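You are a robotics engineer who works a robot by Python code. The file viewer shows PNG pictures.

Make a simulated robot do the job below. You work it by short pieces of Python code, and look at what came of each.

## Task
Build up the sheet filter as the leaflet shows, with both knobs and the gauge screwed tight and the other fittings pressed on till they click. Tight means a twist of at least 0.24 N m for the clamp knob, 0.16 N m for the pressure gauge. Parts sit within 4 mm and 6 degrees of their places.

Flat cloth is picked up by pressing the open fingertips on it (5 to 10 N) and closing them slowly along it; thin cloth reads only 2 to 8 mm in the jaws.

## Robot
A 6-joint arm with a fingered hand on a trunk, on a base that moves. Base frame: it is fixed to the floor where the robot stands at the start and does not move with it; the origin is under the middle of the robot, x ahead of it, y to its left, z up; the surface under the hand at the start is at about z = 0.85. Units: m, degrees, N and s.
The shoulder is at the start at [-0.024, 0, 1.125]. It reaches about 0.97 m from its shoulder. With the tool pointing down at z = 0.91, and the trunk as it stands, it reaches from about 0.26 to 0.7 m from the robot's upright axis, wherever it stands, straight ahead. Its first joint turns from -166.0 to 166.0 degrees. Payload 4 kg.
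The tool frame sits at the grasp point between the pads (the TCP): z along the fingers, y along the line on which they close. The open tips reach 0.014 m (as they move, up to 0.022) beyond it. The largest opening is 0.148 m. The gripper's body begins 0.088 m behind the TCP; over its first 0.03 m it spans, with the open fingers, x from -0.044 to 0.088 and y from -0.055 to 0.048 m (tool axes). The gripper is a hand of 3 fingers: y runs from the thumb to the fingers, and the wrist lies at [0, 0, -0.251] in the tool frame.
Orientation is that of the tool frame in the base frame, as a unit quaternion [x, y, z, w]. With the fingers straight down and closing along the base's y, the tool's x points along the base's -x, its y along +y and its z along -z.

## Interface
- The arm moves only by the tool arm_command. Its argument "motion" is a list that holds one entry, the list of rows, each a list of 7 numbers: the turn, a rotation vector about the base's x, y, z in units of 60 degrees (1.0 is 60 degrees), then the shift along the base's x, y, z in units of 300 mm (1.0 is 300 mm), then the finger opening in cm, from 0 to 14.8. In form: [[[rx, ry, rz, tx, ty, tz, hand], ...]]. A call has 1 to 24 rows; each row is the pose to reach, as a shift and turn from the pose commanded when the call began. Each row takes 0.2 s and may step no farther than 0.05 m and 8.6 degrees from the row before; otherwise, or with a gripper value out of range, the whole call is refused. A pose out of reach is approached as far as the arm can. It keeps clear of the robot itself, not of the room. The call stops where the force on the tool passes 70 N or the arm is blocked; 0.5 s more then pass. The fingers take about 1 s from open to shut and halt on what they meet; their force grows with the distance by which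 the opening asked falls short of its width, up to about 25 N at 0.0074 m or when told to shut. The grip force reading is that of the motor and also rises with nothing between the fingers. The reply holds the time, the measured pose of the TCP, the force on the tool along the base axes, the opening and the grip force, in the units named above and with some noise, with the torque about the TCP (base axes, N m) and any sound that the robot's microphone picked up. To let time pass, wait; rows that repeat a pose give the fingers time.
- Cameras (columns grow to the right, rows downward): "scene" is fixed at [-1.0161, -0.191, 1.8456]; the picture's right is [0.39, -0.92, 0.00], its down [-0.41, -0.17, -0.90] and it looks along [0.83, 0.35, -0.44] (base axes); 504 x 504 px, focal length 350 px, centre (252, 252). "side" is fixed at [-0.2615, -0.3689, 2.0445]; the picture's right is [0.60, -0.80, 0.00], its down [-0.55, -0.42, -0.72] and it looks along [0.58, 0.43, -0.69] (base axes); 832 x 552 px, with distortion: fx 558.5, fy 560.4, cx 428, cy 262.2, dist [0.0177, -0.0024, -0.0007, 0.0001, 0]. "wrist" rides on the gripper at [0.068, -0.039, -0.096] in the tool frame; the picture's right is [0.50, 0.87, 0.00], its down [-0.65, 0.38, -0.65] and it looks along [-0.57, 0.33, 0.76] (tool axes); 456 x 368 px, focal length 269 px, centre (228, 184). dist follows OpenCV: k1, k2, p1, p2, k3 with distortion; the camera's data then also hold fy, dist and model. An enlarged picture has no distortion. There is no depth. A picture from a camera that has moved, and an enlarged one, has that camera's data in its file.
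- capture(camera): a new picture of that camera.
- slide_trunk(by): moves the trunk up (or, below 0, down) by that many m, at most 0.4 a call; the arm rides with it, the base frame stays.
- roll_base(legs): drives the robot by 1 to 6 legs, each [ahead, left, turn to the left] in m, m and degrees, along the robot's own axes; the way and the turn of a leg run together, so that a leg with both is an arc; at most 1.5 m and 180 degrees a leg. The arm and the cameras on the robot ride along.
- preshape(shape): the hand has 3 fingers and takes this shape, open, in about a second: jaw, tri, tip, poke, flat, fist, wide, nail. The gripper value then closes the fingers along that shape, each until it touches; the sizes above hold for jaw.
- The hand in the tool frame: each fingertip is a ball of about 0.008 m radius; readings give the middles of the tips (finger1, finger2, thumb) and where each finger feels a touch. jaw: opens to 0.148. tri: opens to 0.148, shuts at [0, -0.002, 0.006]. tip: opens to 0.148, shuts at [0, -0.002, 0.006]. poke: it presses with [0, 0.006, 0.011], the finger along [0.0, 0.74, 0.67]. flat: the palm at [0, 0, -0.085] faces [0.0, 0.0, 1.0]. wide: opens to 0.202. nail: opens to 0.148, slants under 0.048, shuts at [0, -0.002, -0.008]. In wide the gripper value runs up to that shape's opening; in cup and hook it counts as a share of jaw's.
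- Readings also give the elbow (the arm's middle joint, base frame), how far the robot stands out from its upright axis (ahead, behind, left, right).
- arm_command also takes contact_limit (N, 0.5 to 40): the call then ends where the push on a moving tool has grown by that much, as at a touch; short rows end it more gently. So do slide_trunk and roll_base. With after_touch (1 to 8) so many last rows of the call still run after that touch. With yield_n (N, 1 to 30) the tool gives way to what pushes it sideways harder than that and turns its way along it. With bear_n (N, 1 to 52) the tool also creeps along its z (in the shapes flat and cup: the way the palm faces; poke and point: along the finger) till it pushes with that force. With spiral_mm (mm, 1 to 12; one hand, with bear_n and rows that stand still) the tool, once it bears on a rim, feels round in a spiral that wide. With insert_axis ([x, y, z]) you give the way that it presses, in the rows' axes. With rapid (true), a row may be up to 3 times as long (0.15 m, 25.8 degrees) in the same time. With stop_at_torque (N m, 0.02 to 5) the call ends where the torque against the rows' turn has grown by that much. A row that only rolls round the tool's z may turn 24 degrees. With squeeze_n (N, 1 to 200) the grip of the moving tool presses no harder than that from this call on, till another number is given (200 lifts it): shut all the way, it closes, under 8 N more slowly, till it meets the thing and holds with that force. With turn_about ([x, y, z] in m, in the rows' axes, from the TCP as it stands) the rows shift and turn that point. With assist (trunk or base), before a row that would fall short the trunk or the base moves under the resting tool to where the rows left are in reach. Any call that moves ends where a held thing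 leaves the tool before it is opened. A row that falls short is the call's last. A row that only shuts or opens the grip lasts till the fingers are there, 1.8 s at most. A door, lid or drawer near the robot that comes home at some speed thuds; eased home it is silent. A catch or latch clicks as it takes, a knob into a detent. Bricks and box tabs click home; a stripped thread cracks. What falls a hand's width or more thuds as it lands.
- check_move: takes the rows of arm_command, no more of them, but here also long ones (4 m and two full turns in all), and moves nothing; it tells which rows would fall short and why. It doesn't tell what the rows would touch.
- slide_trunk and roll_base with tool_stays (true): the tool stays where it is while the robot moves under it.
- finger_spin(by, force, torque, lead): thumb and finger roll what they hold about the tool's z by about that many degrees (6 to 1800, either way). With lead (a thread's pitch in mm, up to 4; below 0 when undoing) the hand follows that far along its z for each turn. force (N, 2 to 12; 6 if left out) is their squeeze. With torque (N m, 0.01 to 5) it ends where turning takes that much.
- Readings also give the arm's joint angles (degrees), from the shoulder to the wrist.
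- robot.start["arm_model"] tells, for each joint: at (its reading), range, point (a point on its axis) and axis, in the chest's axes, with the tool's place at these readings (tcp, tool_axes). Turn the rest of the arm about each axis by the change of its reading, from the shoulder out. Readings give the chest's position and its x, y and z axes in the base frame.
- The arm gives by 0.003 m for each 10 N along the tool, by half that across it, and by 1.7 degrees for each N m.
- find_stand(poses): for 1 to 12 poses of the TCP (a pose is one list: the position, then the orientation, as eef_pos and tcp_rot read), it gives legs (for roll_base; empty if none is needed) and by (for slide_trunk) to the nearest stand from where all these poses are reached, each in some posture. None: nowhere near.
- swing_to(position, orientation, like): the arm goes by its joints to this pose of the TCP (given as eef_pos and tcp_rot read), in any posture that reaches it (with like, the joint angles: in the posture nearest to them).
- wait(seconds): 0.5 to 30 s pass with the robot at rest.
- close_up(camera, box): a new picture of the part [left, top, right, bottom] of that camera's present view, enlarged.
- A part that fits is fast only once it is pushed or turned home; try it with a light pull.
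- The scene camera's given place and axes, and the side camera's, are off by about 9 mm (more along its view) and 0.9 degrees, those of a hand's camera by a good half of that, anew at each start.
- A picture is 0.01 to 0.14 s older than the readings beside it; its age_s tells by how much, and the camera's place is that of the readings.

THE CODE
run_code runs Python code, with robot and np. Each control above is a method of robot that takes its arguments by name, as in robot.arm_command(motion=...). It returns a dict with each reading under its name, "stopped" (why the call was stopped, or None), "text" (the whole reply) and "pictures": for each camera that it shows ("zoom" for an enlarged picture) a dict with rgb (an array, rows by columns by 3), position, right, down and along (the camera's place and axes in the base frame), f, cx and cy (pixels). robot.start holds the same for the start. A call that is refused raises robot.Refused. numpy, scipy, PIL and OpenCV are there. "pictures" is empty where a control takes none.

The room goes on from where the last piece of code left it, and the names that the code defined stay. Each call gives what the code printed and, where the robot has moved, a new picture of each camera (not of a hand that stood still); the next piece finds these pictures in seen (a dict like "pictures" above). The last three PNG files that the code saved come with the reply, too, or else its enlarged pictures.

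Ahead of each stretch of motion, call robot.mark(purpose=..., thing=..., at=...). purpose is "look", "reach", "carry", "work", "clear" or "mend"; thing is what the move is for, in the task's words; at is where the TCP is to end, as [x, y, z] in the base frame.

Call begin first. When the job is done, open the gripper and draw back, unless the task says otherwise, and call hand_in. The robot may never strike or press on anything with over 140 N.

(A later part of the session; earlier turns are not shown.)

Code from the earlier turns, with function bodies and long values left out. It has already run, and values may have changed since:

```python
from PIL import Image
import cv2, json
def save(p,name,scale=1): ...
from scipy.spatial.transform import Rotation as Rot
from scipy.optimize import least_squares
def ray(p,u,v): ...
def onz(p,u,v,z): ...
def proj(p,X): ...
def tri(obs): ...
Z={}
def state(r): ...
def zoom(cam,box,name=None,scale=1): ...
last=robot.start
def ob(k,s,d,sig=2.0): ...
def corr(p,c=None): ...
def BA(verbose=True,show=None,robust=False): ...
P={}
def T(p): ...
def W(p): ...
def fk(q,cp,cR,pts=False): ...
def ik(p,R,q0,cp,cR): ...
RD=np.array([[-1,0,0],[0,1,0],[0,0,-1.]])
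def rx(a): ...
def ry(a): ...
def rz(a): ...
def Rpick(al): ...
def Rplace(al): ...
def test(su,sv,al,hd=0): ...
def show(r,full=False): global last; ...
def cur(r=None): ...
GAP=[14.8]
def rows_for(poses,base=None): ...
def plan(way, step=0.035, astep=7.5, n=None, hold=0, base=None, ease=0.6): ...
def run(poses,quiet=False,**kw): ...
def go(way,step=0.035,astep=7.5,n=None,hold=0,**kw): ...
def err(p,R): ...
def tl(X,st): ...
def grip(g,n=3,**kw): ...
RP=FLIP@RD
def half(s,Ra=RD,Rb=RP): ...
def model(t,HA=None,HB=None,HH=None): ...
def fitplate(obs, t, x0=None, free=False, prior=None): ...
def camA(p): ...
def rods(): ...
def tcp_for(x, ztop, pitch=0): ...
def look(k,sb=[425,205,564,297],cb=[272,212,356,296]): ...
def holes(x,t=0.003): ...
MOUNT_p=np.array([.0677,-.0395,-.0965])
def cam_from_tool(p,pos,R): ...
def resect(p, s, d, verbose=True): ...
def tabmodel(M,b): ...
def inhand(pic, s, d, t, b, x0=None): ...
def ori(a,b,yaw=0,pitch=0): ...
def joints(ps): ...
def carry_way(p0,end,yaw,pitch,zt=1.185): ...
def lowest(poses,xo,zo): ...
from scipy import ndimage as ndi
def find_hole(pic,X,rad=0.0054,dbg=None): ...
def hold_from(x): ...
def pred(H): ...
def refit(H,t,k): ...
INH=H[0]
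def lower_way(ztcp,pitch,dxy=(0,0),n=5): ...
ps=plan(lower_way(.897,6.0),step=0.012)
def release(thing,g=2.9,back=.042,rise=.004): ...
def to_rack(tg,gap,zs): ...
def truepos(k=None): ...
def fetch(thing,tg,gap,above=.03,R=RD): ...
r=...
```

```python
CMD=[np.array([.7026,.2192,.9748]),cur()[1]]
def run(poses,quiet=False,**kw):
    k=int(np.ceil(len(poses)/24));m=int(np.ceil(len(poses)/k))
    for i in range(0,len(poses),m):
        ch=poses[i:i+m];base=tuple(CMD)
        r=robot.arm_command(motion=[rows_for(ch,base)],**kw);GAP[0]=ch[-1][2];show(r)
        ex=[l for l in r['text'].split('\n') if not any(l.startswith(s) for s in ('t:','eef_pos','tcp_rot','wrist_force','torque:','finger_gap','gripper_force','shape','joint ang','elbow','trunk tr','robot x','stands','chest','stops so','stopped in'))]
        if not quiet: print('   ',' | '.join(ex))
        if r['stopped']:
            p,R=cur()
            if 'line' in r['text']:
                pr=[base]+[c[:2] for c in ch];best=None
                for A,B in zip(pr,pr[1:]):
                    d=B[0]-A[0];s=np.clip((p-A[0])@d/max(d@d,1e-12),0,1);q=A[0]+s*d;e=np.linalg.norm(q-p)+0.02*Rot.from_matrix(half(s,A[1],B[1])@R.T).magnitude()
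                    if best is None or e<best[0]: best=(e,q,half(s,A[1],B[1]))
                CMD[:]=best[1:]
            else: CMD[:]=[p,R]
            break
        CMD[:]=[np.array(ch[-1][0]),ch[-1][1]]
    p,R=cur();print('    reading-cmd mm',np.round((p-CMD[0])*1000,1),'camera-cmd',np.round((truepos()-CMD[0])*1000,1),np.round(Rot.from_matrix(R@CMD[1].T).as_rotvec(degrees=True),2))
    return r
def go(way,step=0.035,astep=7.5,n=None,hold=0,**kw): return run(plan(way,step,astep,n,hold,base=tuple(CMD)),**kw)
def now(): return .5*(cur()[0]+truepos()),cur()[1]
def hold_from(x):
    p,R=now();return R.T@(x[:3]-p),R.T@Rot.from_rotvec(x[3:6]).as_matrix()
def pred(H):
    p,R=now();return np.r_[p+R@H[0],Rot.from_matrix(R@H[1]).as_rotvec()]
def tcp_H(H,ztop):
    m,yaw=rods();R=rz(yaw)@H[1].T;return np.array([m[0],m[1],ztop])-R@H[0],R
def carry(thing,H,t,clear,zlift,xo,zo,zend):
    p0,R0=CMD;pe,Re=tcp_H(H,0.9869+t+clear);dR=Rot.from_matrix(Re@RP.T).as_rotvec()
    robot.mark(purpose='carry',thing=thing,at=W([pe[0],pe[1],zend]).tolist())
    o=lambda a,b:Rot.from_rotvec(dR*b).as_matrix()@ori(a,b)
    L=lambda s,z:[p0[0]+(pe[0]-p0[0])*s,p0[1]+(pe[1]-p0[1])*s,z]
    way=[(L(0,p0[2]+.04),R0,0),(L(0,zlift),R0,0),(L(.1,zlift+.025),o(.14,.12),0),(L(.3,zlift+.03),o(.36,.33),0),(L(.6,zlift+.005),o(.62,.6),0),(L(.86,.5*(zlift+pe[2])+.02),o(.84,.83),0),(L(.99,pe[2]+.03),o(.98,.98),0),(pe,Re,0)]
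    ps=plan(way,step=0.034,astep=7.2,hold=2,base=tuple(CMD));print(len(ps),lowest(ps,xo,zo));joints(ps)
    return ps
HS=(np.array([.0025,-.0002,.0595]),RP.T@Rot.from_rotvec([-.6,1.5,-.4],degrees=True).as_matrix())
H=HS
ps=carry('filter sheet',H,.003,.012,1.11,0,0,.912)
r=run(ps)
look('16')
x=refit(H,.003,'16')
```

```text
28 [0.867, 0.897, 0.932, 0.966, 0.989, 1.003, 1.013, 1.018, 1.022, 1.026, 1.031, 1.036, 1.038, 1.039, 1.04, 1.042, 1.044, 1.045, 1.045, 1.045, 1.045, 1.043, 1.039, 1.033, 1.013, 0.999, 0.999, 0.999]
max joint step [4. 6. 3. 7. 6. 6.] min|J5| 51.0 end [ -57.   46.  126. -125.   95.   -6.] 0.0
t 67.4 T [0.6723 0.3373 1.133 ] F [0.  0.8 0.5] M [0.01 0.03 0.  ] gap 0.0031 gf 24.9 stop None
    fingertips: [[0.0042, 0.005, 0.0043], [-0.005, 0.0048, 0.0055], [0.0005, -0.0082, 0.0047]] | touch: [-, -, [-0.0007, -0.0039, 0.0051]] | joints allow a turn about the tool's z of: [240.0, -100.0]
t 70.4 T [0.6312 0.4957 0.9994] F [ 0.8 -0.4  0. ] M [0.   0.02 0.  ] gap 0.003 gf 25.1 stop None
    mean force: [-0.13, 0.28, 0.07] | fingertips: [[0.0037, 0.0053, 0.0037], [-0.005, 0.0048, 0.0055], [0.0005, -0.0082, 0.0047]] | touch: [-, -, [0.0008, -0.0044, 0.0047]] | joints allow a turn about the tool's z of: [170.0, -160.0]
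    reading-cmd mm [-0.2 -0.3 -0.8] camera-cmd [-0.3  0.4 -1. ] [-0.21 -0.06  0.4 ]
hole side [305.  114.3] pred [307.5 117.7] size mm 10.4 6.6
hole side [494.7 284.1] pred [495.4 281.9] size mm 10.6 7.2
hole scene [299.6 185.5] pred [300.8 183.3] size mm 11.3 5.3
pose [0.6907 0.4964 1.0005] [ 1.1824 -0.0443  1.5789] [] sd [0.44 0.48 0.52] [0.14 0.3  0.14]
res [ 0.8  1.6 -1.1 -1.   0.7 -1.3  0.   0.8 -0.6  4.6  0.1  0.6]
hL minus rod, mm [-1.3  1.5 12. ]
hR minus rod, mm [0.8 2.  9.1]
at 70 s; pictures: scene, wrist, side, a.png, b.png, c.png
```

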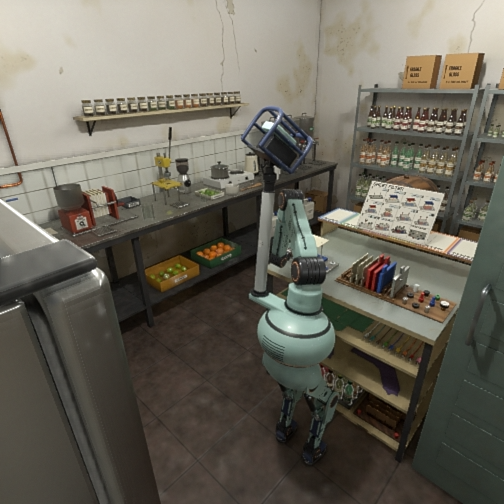

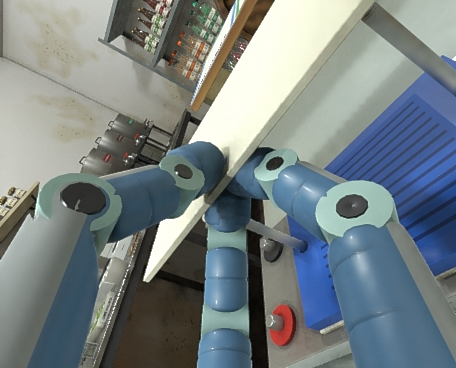

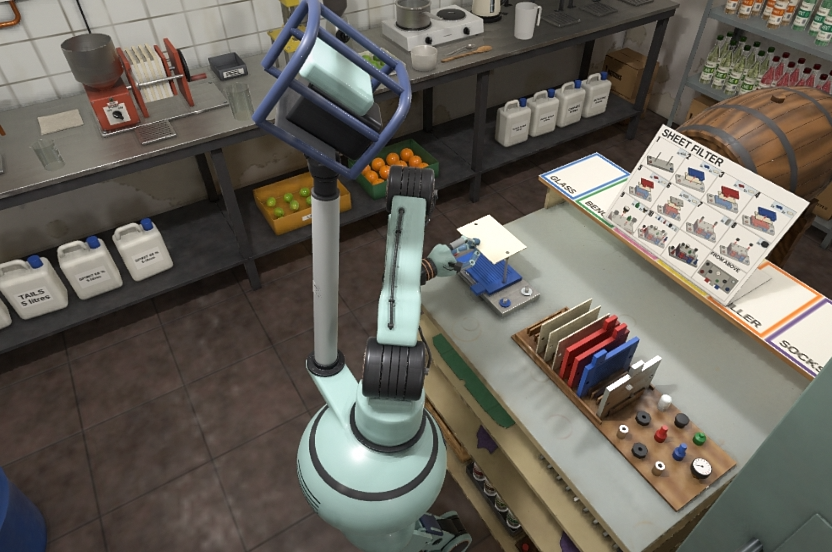

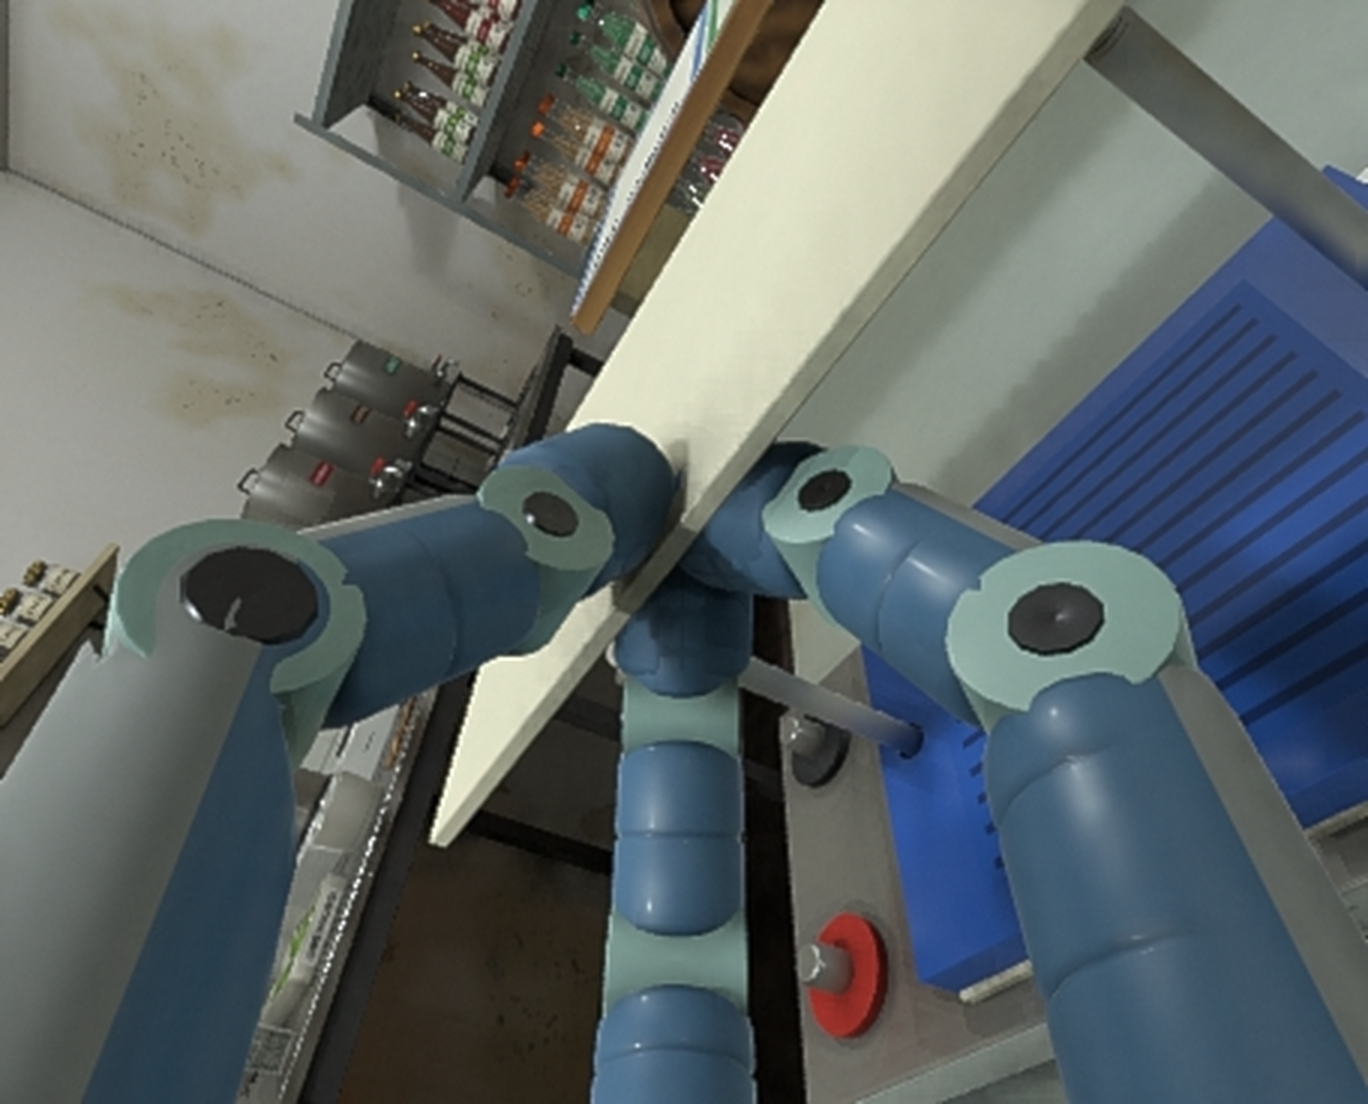

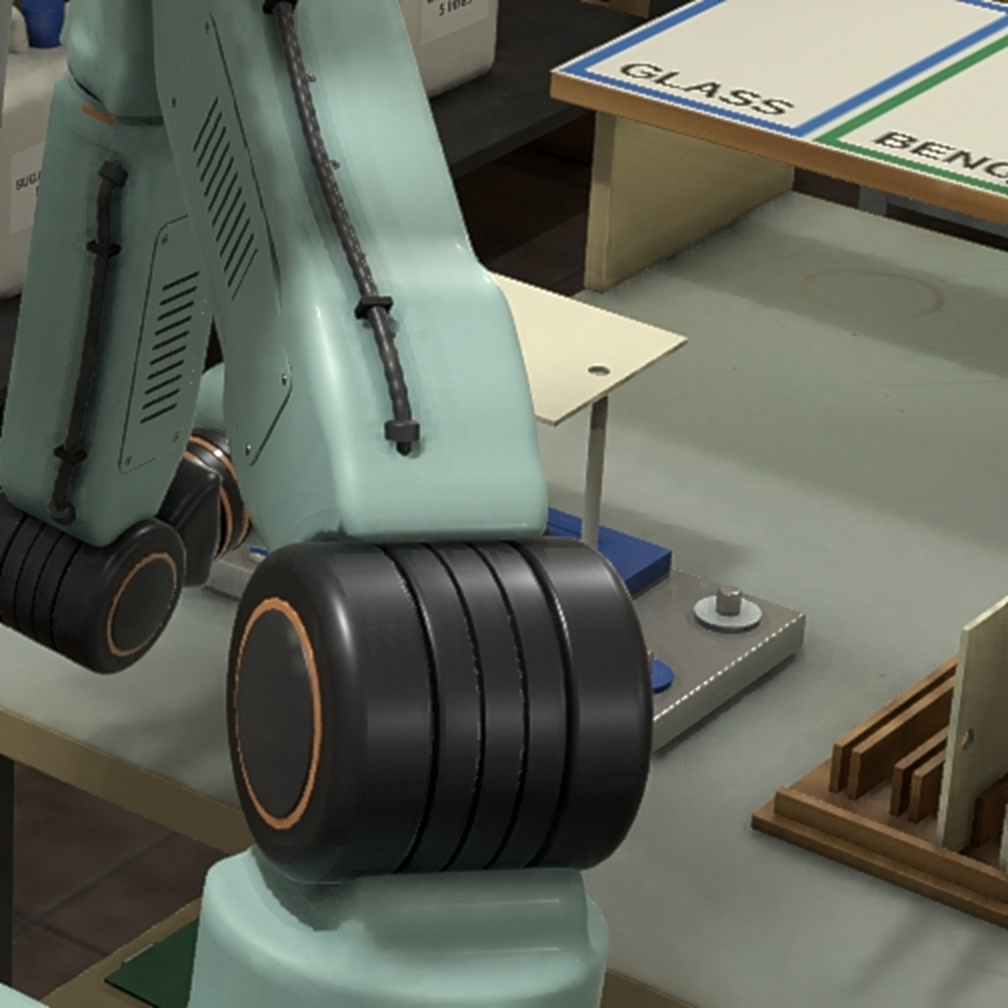

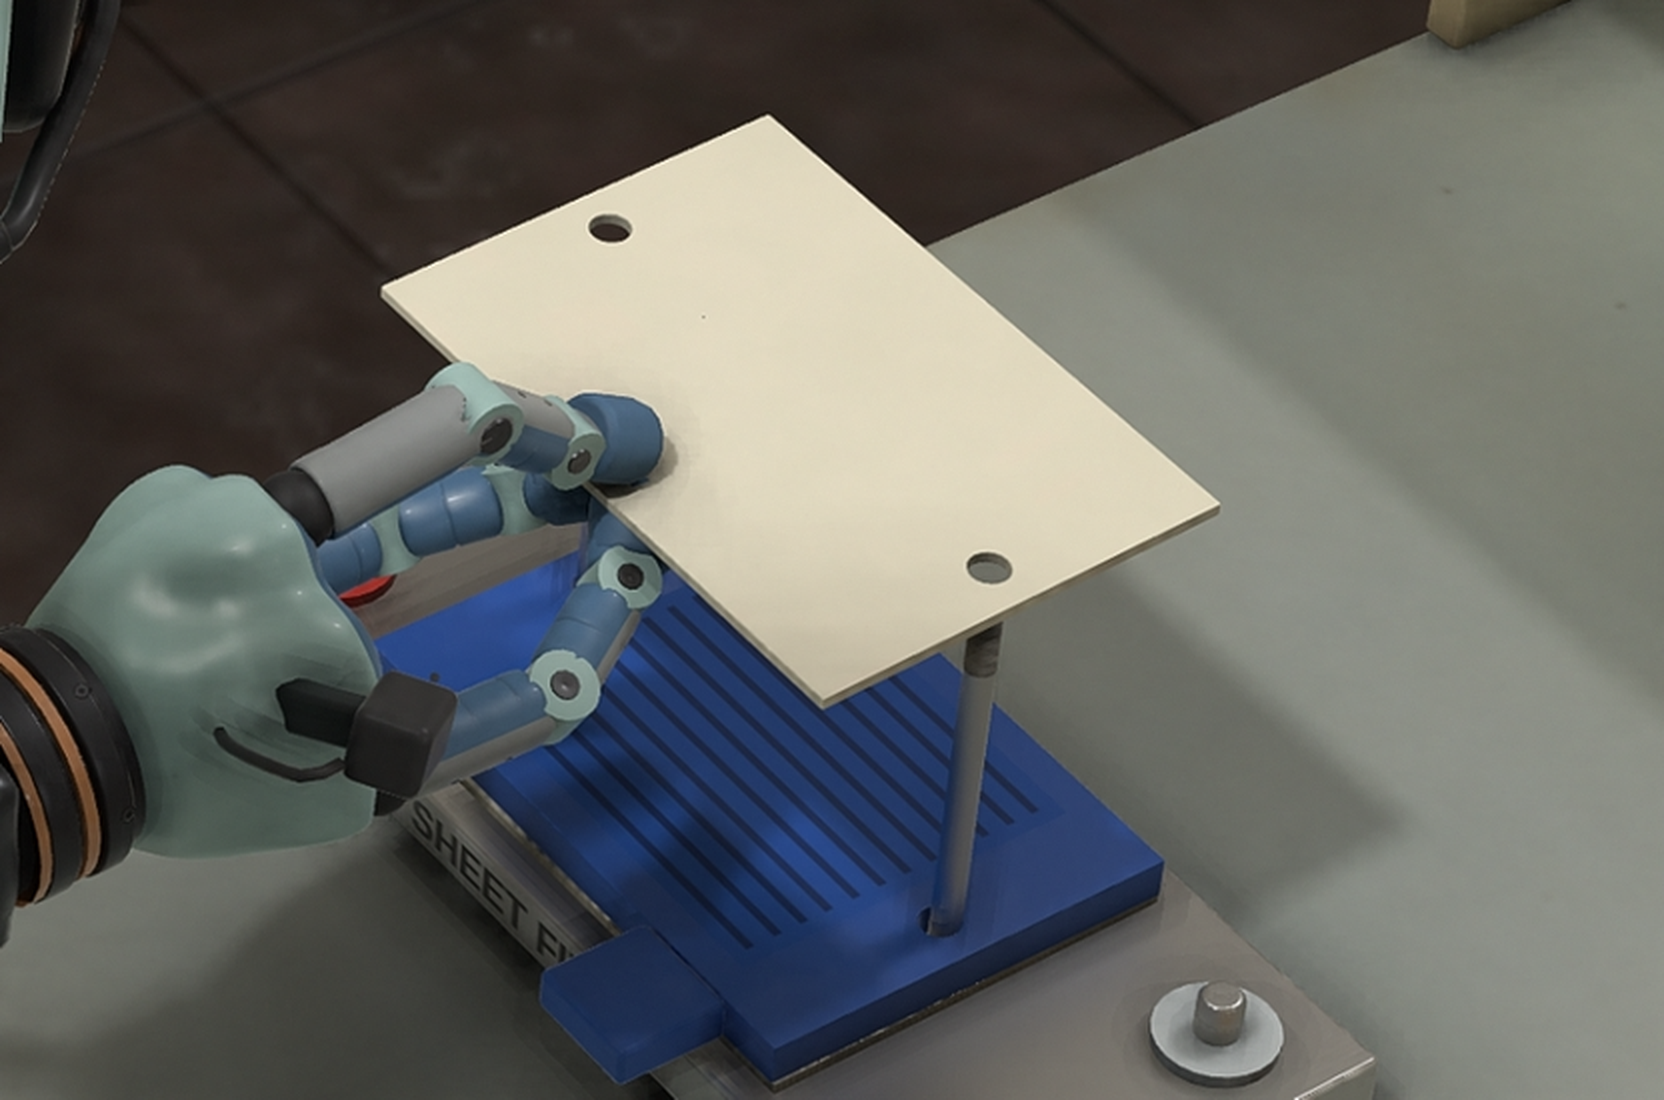

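```python
def edge_obs(pic,x,t,edges,rng,n=14,sg=0.7):
    c=corr(pic);M=model(t);R=Rot.from_rotvec(x[3:6]).as_matrix();im=cv2.GaussianBlur(pic['rgb'].astype(np.float32),(0,0),0.7);o=[]
    hh,ww=im.shape[:2]
    for e in edges:
        A,B=[W(x[:3]+R@M[k]) for k in e.split('-')]
        for s in np.linspace(.04,.96,n):
            q=proj(c,A+s*(B-A))[0];q2=proj(c,A+(s+.01)*(B-A))[0];d=(q2-q)/np.linalg.norm(q2-q);nn=np.array([-d[1],d[0]])
            if not(6<q[0]<ww-6 and 6<q[1]<hh-6): continue
            ks=np.arange(-rng-1,rng+1.01,.25);prof=0
            for j in(-2,-1,0,1,2):
                pts=q+j*d+ks[:,None]*nn-.5
                prof=prof+np.stack([ndi.map_coordinates(im[...,ch],[pts[:,1],pts[:,0]],order=1,mode='nearest') for ch in range(3)],1)/5
            g=np.linalg.norm(prof[4:]-prof[:-4],axis=1);kk=ks[2:-2];i=g.argmax()
            if g[i]<9 or i in(0,len(g)-1): continue
            w=np.where((np.abs(kk-kk[i])<1.1),np.maximum(g-.5*g[i],0),0);k=(w*kk).sum()/w.sum()
            o.append((pic,1,e,*(q+k*nn),sg))
    return o
def solve(obs,t,x0,xp,prior):
    C={id(o[0]):corr(o[0]) for o in obs};M=model(t)
    def f(x):
        R=Rot.from_rotvec(x[3:6]).as_matrix();Wp={n:W(x[:3]+R@m) for n,m in M.items()};res=[]
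        for p,s,n,u,v,sg in obs:
            c=C[id(p)];q=np.array([u,v])/s
            sh=W(x[6:9]) if p['cam']=='wrist' else 0
            if '-' in n:
                a,b=n.split('-');o,d=ray(c,*q);o=o+sh;nn=np.cross(Wp[a]-o,Wp[b]-o);nn/=np.linalg.norm(nn);res.append([nn@d*c['f']*s/sg/(d@c['along'])])
            else: res.append((proj(c,Wp[n]-sh)[0]-q)*s/sg)
        res.append((x[:6]-xp)/prior);res.append(x[6:9]/.001)
        return np.concatenate(res)
    s=least_squares(f,np.r_[x0,0,0,0],x_scale=.01,loss='cauchy',f_scale=1.5);return s.x[:6],s.fun,s.x[6:]
def overlay(pics,x,t,name='a.png'):
    M=model(t);R=Rot.from_rotvec(x[3:6]).as_matrix();ims=[]
    for pic in pics:
        c=corr(pic);k=550/pic['rgb'].shape[0];im=cv2.resize(pic['rgb'],None,fx=k,fy=k,interpolation=cv2.INTER_CUBIC)
        for n,m in M.items():
            u=proj(c,W(x[:3]+R@m))[0]*k
            if np.abs(u).max()<5000 and not(n[0]=='h' and n[-1]=='b'): cv2.circle(im,(int(u[0]*8-4),int(u[1]*8-4)),14,(0,255,0),-1,cv2.LINE_AA,3)
        ims.append(im)
    Image.fromarray(np.hstack(ims)).save(name)
def refit(H,t,k,loose=1,extra=[]):
    xp=pred(H);M=model(t);R=Rot.from_rotvec(xp[3:]).as_matrix();o=list(extra);si,sc,w=Z['si'+k],Z['sc'+k],Z['w'+k]
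    for pic,h in((si,'hL'),(si,'hR'),(sc,'hR')):
        try:o.append((pic,1,h,*find_hole(pic,xp[:3]+R@M[h]),0.3))
        except Exception as e: print('no hole',e)
    pr=np.r_[.002,.002,.0015,np.radians([1.2,1.2,1.5])]*loose
    x=fitplate(o,t,x0=xp,prior=pr)
    for rng in(6,3,2):
        e=edge_obs(si,x,t,['BL-BR','FL-BL']+(['FL-FR','FR-BR','FLb-FRb','FRb-BRb'] if t>.005 else []),rng)+edge_obs(sc,x,t,['BL-BR']+(['FR-BR','FRb-BRb'] if t>.005 else []),min(rng,3))
        if rng<6: e+=edge_obs(w,x,t,['BL-BR','FL-BL','FLb-FRb'],rng+1.5,sg=1.0)
        x,res,sh=solve(o+e,t,x,xp,pr)
    print('fit',x[:3],np.round(np.degrees(x[3:]),2),'inliers',(np.abs(res)<2).sum(),'of',len(res),'wrist shift',np.round(sh*1000,1));holes(x,t)
    overlay([si,sc],x,t);return x
def look(k,sb=[425,205,564,297],cb=[272,212,356,296]):
    Z['w'+k]=zoom('wrist',[0,0,456,368]);Z['sc'+k]=zoom('scene',cb);Z['si'+k]=zoom('side',sb)
a,b,c=Z['si16'],Z['sc16'],Z['w16']
xm=fitplate([(a,2,'FL',381,288,1.5),(a,2,'BL',769,114,1.5),(a,2,'BR',1220,505,1.5),(a,2,'FR',823,700,1.5),(a,1,'hL',305,114.3,.5),(a,1,'hR',494.7,284.1,.5),(b,2,'BR',688,339,1.5),(b,2,'FR',554,420,1.5),(b,1,'hR',299.6,185.5,.5),
 (c,3,'FL',429,840,4),(c,3,'FLb',443,847,4),(c,3,'FLb-FRb',1128,0,4),(c,3,'BL-BR',825,0,4),(c,3,'BL-BR',590,400,4)],.003);holes(xm)
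x=refit(H,.003,'16')
```

```text
pose [0.6905 0.4963 1.0007] [1.6842 0.4022 1.8658] [] sd [0.31 0.33 0.32] [0.11 0.18 0.1 ]
res [-1.1 -1.3 -0.4  0.5  1.3  0.  -0.6  0.2 -0.8 -0.5 -0.5  0.3  0.9 -0.2  1.   0.2  0.8 -0.4  1.2 -0.3  1.5 -0.8  0.2 -0.7  0.8]
hL minus rod, mm [-1.9  1.4 12.9]
hR minus rod, mm [0.9 2.  8.7]
hole side [305.  114.3] pred [307.5 117.7] size mm 10.4 6.6
hole side [494.7 284.1] pred [495.4 281.9] size mm 10.6 7.2
hole scene [299.6 185.5] pred [300.8 183.3] size mm 11.3 5.3
pose [0.6911 0.4968 1.0001] [ 1.5544 -0.0407  1.7917] [] sd [0.4  0.43 0.47] [0.12 1.2  0.11]
res [ 0.   0.1 -0.3 -0.1  0.7 -0.1  0.2  0.8 -0.7  1.5  0.   0.4]
fit [0.6903 0.496  1.0009] [1.66 0.23 1.83] inliers 82 of 85 wrist shift [ 0.8 -0.6 -0.4]
hL minus rod, mm [-2.   1.1 13.1]
hR minus rod, mm [0.8 1.7 8.9]
at 70 s; pictures: a.png
```

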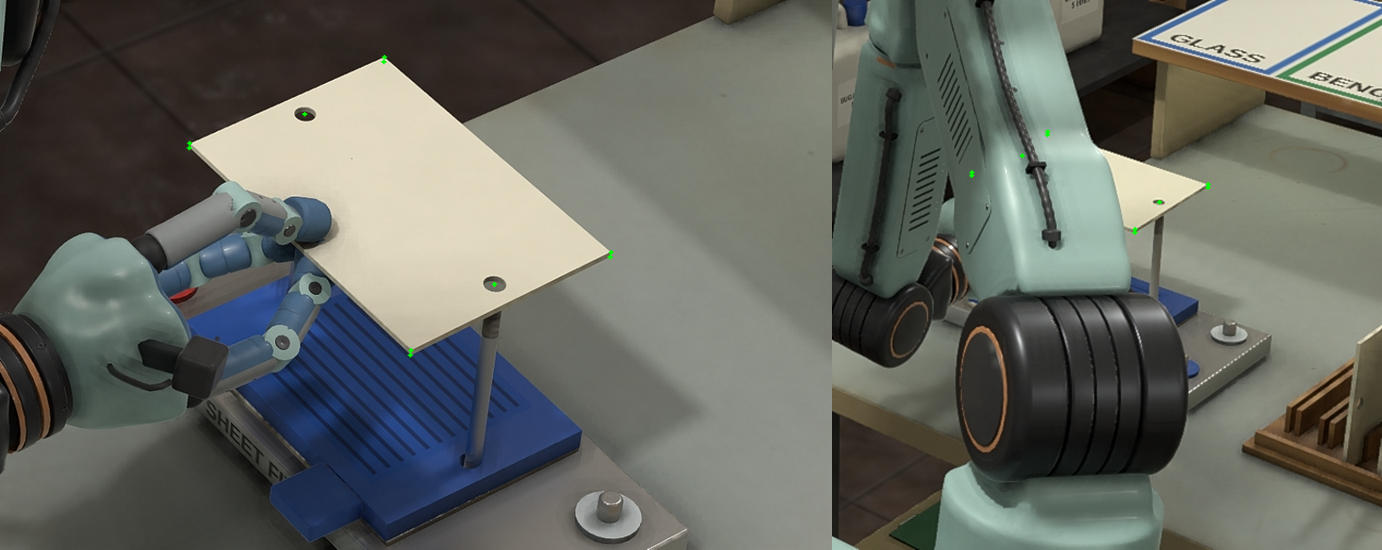

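```python
def thread(H,t,lim=2.5):
    pa,Ra=tcp_H(H,0.9869+t+.003);pb,_=tcp_H(H,0.9869-.008)
    r=go([(pa,Ra,0),(pb,Ra,0)],step=0.005,astep=1.0,contact_limit=lim,quiet=True)
    pic=zoom('side',[425,205,564,297]);c=corr(pic);ok=not r['stopped'];xp=pred(H);im=pic['rgb'].astype(float)
    for n,sg in(('rodL',-1),('rodR',1)):
        u,v=proj(c,P[n]-[0,0,.001])[0].astype(int);u2,v2=proj(c,W(xp[:3]+[.03,-sg*.075,0]))[0].astype(int)
        a,b=im[v-2:v+3,u-2:u+3].mean((0,1)),im[v2-2:v2+3,u2-2:u2+3].mean((0,1));print(n,a.round(),b.round());ok&=np.linalg.norm(a-b)>35
    save(pic,'b.png');return ok
def slide(H,ztcp,pitch,lim=7.0):
    p,R=CMD;c=p+R@H[0];way=[];ztop=ztcp+(ry(pitch)@R@H[0])[2]
    for s in np.linspace(0,1,6)[1:]:
        Rn=ry(pitch*s**1.3)@R;way.append((np.array([c[0],c[1],c[2]+(ztop-c[2])*s])-Rn@H[0],Rn,0))
    print('plate top ends at',round(ztop,4))
    return go(way,step=0.012,contact_limit=lim,quiet=True)
def release(thing,g=2.9,back=.042,rise=.004):
    p,R=CMD;d=-R[:,2].copy();d[2]=0;d/=np.linalg.norm(d)
    robot.mark(purpose='clear',thing=thing,at=W(p+d*back+[0,0,rise]).tolist())
    r=grip(g,n=1)
    return go([(p+d*back*.6,R,g),(p+d*back+[0,0,rise],R,g)],step=0.012,quiet=True)
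H=hold_from(x);print(H[0])
if thread(H,.003):
    r=slide(H,.912,11.5)
    if not r['stopped']: r=release('filter sheet',1.6,.04,.006)
p=zoom('side',[425,225,564,317],'c.png')
```

```text
[ 0.0016 -0.      0.0592]
t 72.0 T [0.6332 0.4963 0.9751] F [-0.2  1.1 -1.2] M [ 0.01 -0.02  0.  ] gap 0.003 gf 25.2 stop None
    reading-cmd mm [ 1.5  0.5 -1.9] camera-cmd [ 0.3  1.2 -0.7] [-0.33  0.03  0.41]
rodL [105. 101.  92.] [224. 215. 191.]
rodR [106. 102.  94.] [218. 210. 185.]
plate top ends at 0.9021
t 75.0 T [0.6312 0.4962 0.9126] F [ 0.2 -0.2 -0.2] M [-0.02  0.06  0.02] gap 0.0031 gf 24.4 stop None
    reading-cmd mm [-1.3  0.3  0.6] camera-cmd [-0.1 -0.5 -0.9] [-0.29  0.09  0.23]
t 75.9 T [0.6312 0.4963 0.9127] F [-0.7  0.4  0.6] M [-0.01 -0.03  0.02] gap 0.0159 gf 0.2 stop None
    mean force: [-0.19, 0.03, -0.17] | fingertips: [[0.0112, 0.0074, 0.0045], [-0.0126, 0.008, 0.0052], [-0.0001, -0.0159, 0.0059]] | joints allow a turn about the tool's z of: [170.0, -160.0]
t 77.1 T [0.5927 0.495  0.9176] F [-0.2  0.5 -0.1] M [ 0.01 -0.01  0.01] gap 0.0159 gf 0.0 stop None
    reading-cmd mm [ 0.1 -0.5 -0.4] camera-cmd [ 0.8 -1.2 -1.2] [-0.15  0.    0.22]
at 77 s; pictures: scene, wrist, side, b.png, c.png
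```

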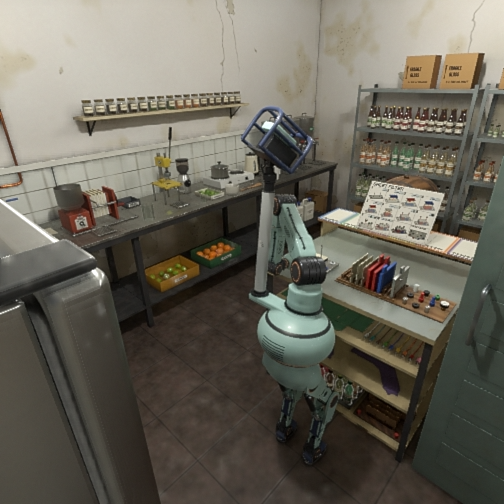

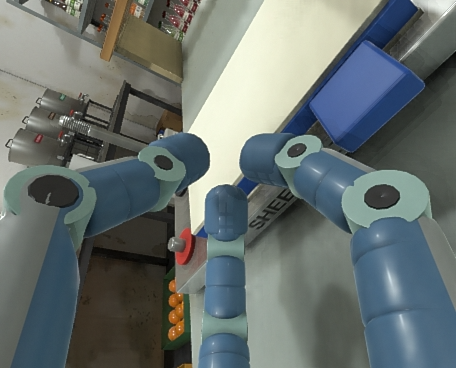

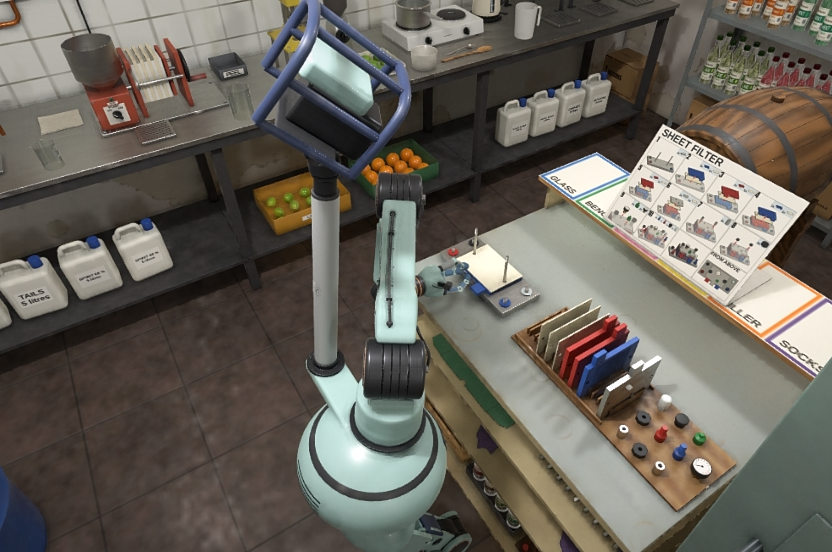

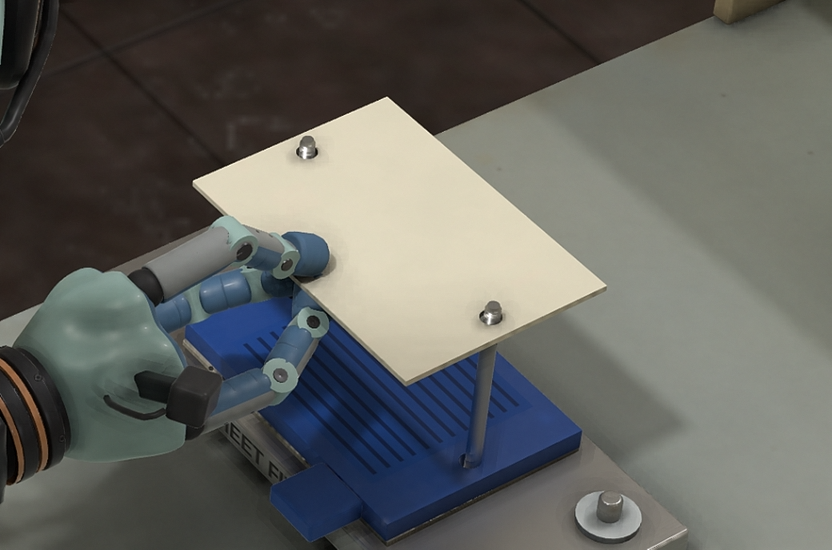

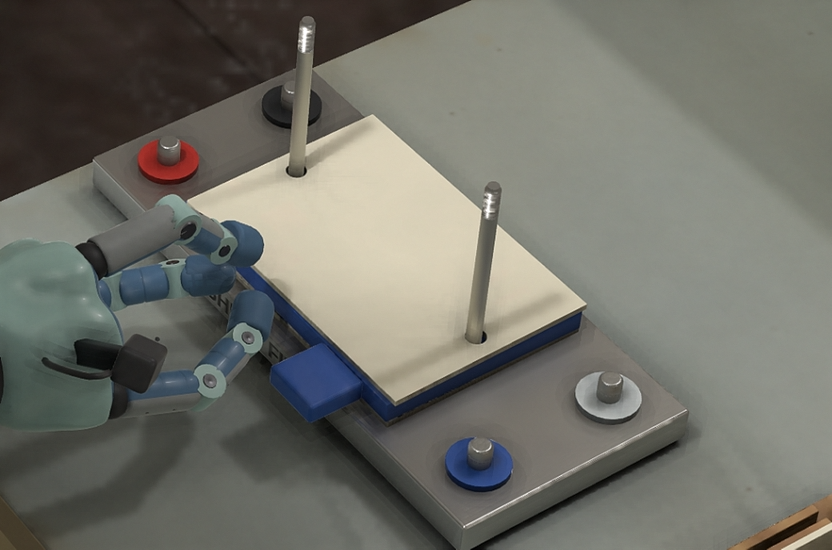

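```python
def to_rack(tg,gap,zs):
    p,R=CMD
    return [([max(p[0]+.008,.585),p[1]-.005,max(p[2]+.055,.97)],half(.14,R,RD),gap),([.5*(.58+tg[0])-.01,.55*p[1]+.45*tg[1],1.07],half(.6,R,RD),gap),([tg[0]-.004,tg[1]+.012,zs+.025],half(.96,R,RD),gap),([tg[0],tg[1],zs],RD,gap)]
def fetch(thing,tg,gap,above=.03):
    robot.mark(purpose='reach',thing=thing,at=W(tg).tolist())
    ps=plan(to_rack(tg,gap,tg[2]+above),step=0.04,base=tuple(CMD));joints(ps)
    r=run(ps,quiet=True)
    if r['stopped']: return r
    r=go([(tg,RD,gap)],step=0.006,contact_limit=3.0,quiet=True)
    return r
r=fetch('red plate',np.array([.7525,.0672,.9945]),2.9,.034)
if not r['stopped']: r=grip(0)
Z['w17']=zoom('wrist',[0,0,456,368],'a.png',2)
```

```text
max joint step [ 7.  6.  7. 10.  6. 11.] min|J5| 41.0 end [  11.   28.   82.    2.   62. -101.] 0.0
t 81.3 T [0.7525 0.0668 1.0265] F [-0.3  0.2  0.2] M [-0.01 -0.   -0.02] gap 0.0298 gf 0.1 stop None
    reading-cmd mm [ 0.  -0.4 -2. ] camera-cmd [-0.8  1.8 -2.1] [ 0.08 -0.45  0.27]
t 83.1 T [0.752  0.068  0.9939] F [-0.1  0.4  0.2] M [ 0.02 -0.02  0.  ] gap 0.0298 gf 0.0 stop None
    reading-cmd mm [-0.5  0.8 -0.6] camera-cmd [-1.1 -0.2 -1.1] [ 0.2  -0.43  0.27]
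t 84.6 T [0.7519 0.068  0.9937] F [-0.7 -0.6 -0.6] M [-0.02 -0.02  0.02] gap 0.0152 gf 24.8 stop None
    mean force: [-0.47, -0.01, 0.04] | fingertips: [[0.005, 0.006, 0.0051], [-0.0095, 0.0057, 0.0033], [0.0001, -0.018, 0.006]] | touch: [[0.0045, 0.0007, 0.0052], [-0.0075, 0.001, 0.0028], [0.0005, -0.0121, 0.0065]] | joints allow a turn about the tool's z of: [270.0, -70.0]
at 85 s; pictures: scene, wrist, side, a.png
```

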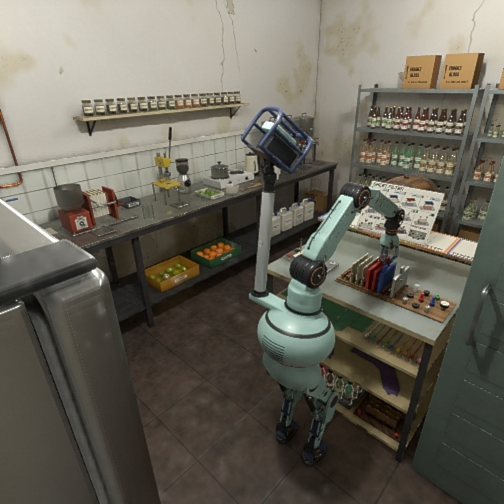

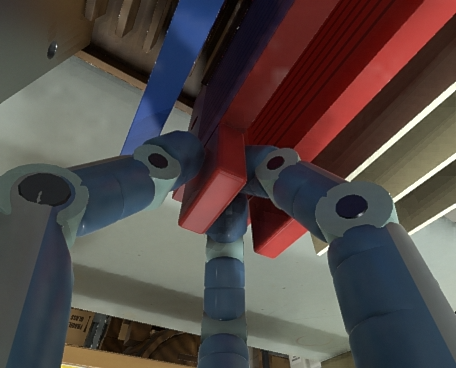

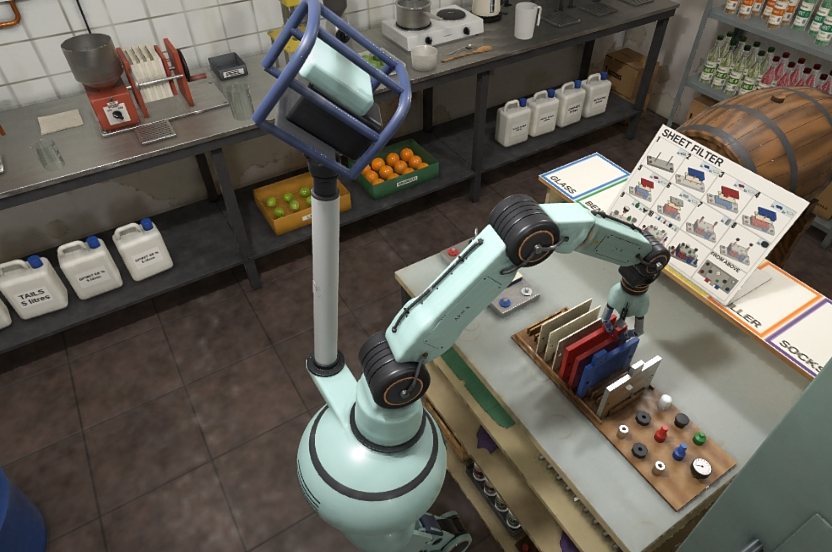

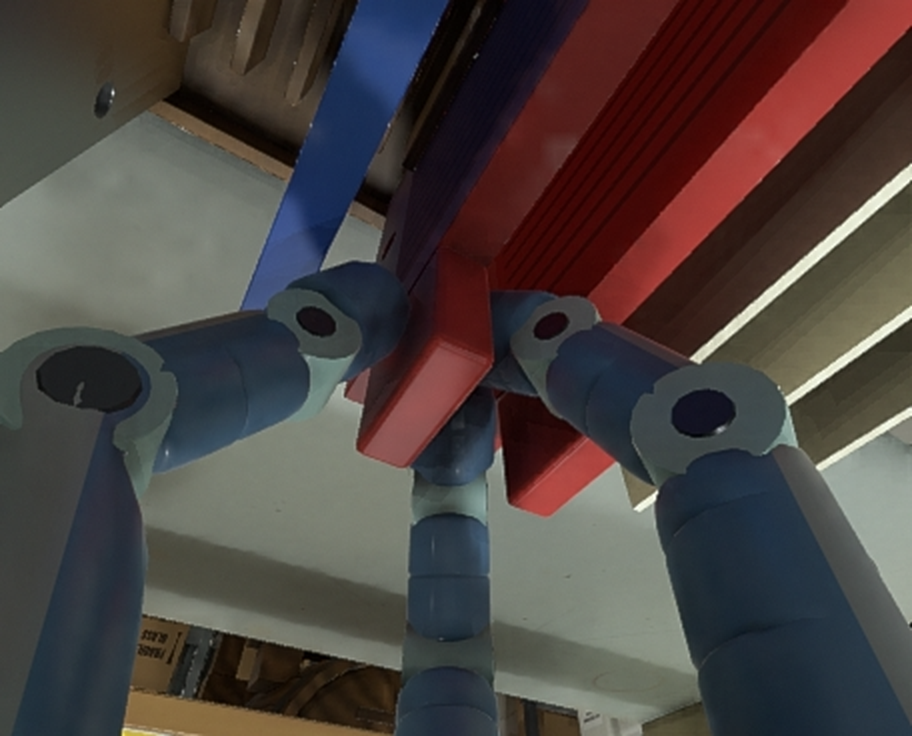

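```python
def carry(thing,H,t,clear,zlift,xo,zo,zend,slow=False):
    p0,R0=CMD;pe,Re=tcp_H(H,0.9869+t+clear);dR=Rot.from_matrix(Re@RP.T).as_rotvec()
    robot.mark(purpose='carry',thing=thing,at=W([pe[0],pe[1],zend]).tolist())
    o=lambda a,b:Rot.from_rotvec(dR*b).as_matrix()@ori(a,b)
    L=lambda s,z:np.array([p0[0]+(pe[0]-p0[0])*s,p0[1]+(pe[1]-p0[1])*s,z])
    dz=zlift-p0[2]
    fr=[.015,.05,.11,.2,.33,.49,.65,.8,.92,1] if slow else [.06,.22,.44,.68,.88,1]
    up=[(L(0,p0[2]+dz*f),R0,0) for f in fr]
    way=[(L(.08,zlift+.02),o(.13,.11),0),(L(.3,zlift+.025),o(.36,.33),0),(L(.6,zlift),o(.62,.6),0),(L(.86,.5*(zlift+pe[2])+.012),o(.83,.82),0),(L(.98,pe[2]+.025),o(.96,.96),0),(pe,Re,0)]
    for n in (22,23):
        ps=plan(way,step=0.036,astep=7.0,n=n,hold=1,base=up[-1][:2])
        if len(ps)<=24: break
    print(len(ps),lowest(ps,xo,zo));joints(ps)
    r=run(up,quiet=True)
    if r['stopped']: return r
    return run(ps)
def Hguess(off,rpy,grip=np.array([.005,0,.005])):
    Rr=Rot.from_rotvec(rpy,degrees=True).as_matrix();return RP.T@(grip+Rr@(np.array(off)-grip)),RP.T@Rr
H=Hguess([.080,-.049,.010],[6,3.4,8])
r=carry('red plate',H,.012,.028,1.165,.045,.025,.9,slow=True)
look('18',[425,195,564,287],[272,205,356,289])
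save(Z['si18'],'b.png',1.5);save(Z['w18'],'c.png',2)
try: x=refit(H,.012,'18',loose=3)
except Exception as e: print(e)
```

```text
23 [1.024, 1.034, 1.042, 1.045, 1.049, 1.055, 1.062, 1.068, 1.073, 1.077, 1.081, 1.084, 1.086, 1.088, 1.086, 1.082, 1.076, 1.069, 1.06, 1.047, 1.026, 1.014, 1.014]
max joint step [5. 6. 5. 6. 4. 5.] min|J5| 68.0 end [ -64.   49.  114. -110.   96.  -21.] 0.0
t 87.2 T [0.7542 0.0677 1.1654] F [ 0.5 -0.4 -1.3] M [-0.01 -0.05 -0.03] gap 0.0139 gf 25.5 stop None
    reading-cmd mm [1.7 0.5 0.4] camera-cmd [ 1.9  1.3 -0.3] [ 0.2  -0.43  0.27]
t 92.2 T [0.6123 0.5427 1.0164] F [-0.1  0.5 -1.4] M [ 0.11  0.14 -0.02] gap 0.0139 gf 24.7 stop None
    fingertips: [[0.0021, 0.0063, 0.0034], [-0.0072, 0.0046, 0.0017], [0.0003, -0.0158, 0.0042]] | touch: [-, -, [-0.0014, -0.0118, 0.0052]] | joints allow a turn about the tool's z of: [190.0, -150.0]
    reading-cmd mm [ 1.7 -0.1 -0.2] camera-cmd [ 1.7  0.3 -0.7] [-0.21  0.45  0.3 ]
hole side [308.7 138.1] pred [314.4 135.5] size mm 10.7 6.7
hole side [504. 299.] pred [504.3 299.2] size mm 32.2 32.2
hole scene [303. 200.] pred [303.9 200.6] size mm 33.1 33.0
pose [0.6913 0.4955 1.0259] [-0.3899  0.4522  2.3126] [] sd [0.43 0.47 0.5 ] [0.13 3.6  0.11]
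res [ 0.  -0.  -0.8 -0.9  1.9  1.5 -0.3  0.  -0.  -0.1 -0.   0.3]
fit [0.6899 0.4979 1.0254] [-1.17 -0.31  1.33] inliers 86 of 105 wrist shift [ 0.3 -0.2 -0.7]
hL minus rod, mm [-1.7  2.7 25. ]
hR minus rod, mm [-0.3  3.2 28. ]
at 92 s; pictures: scene, wrist, side, b.png, c.png, a.png
```

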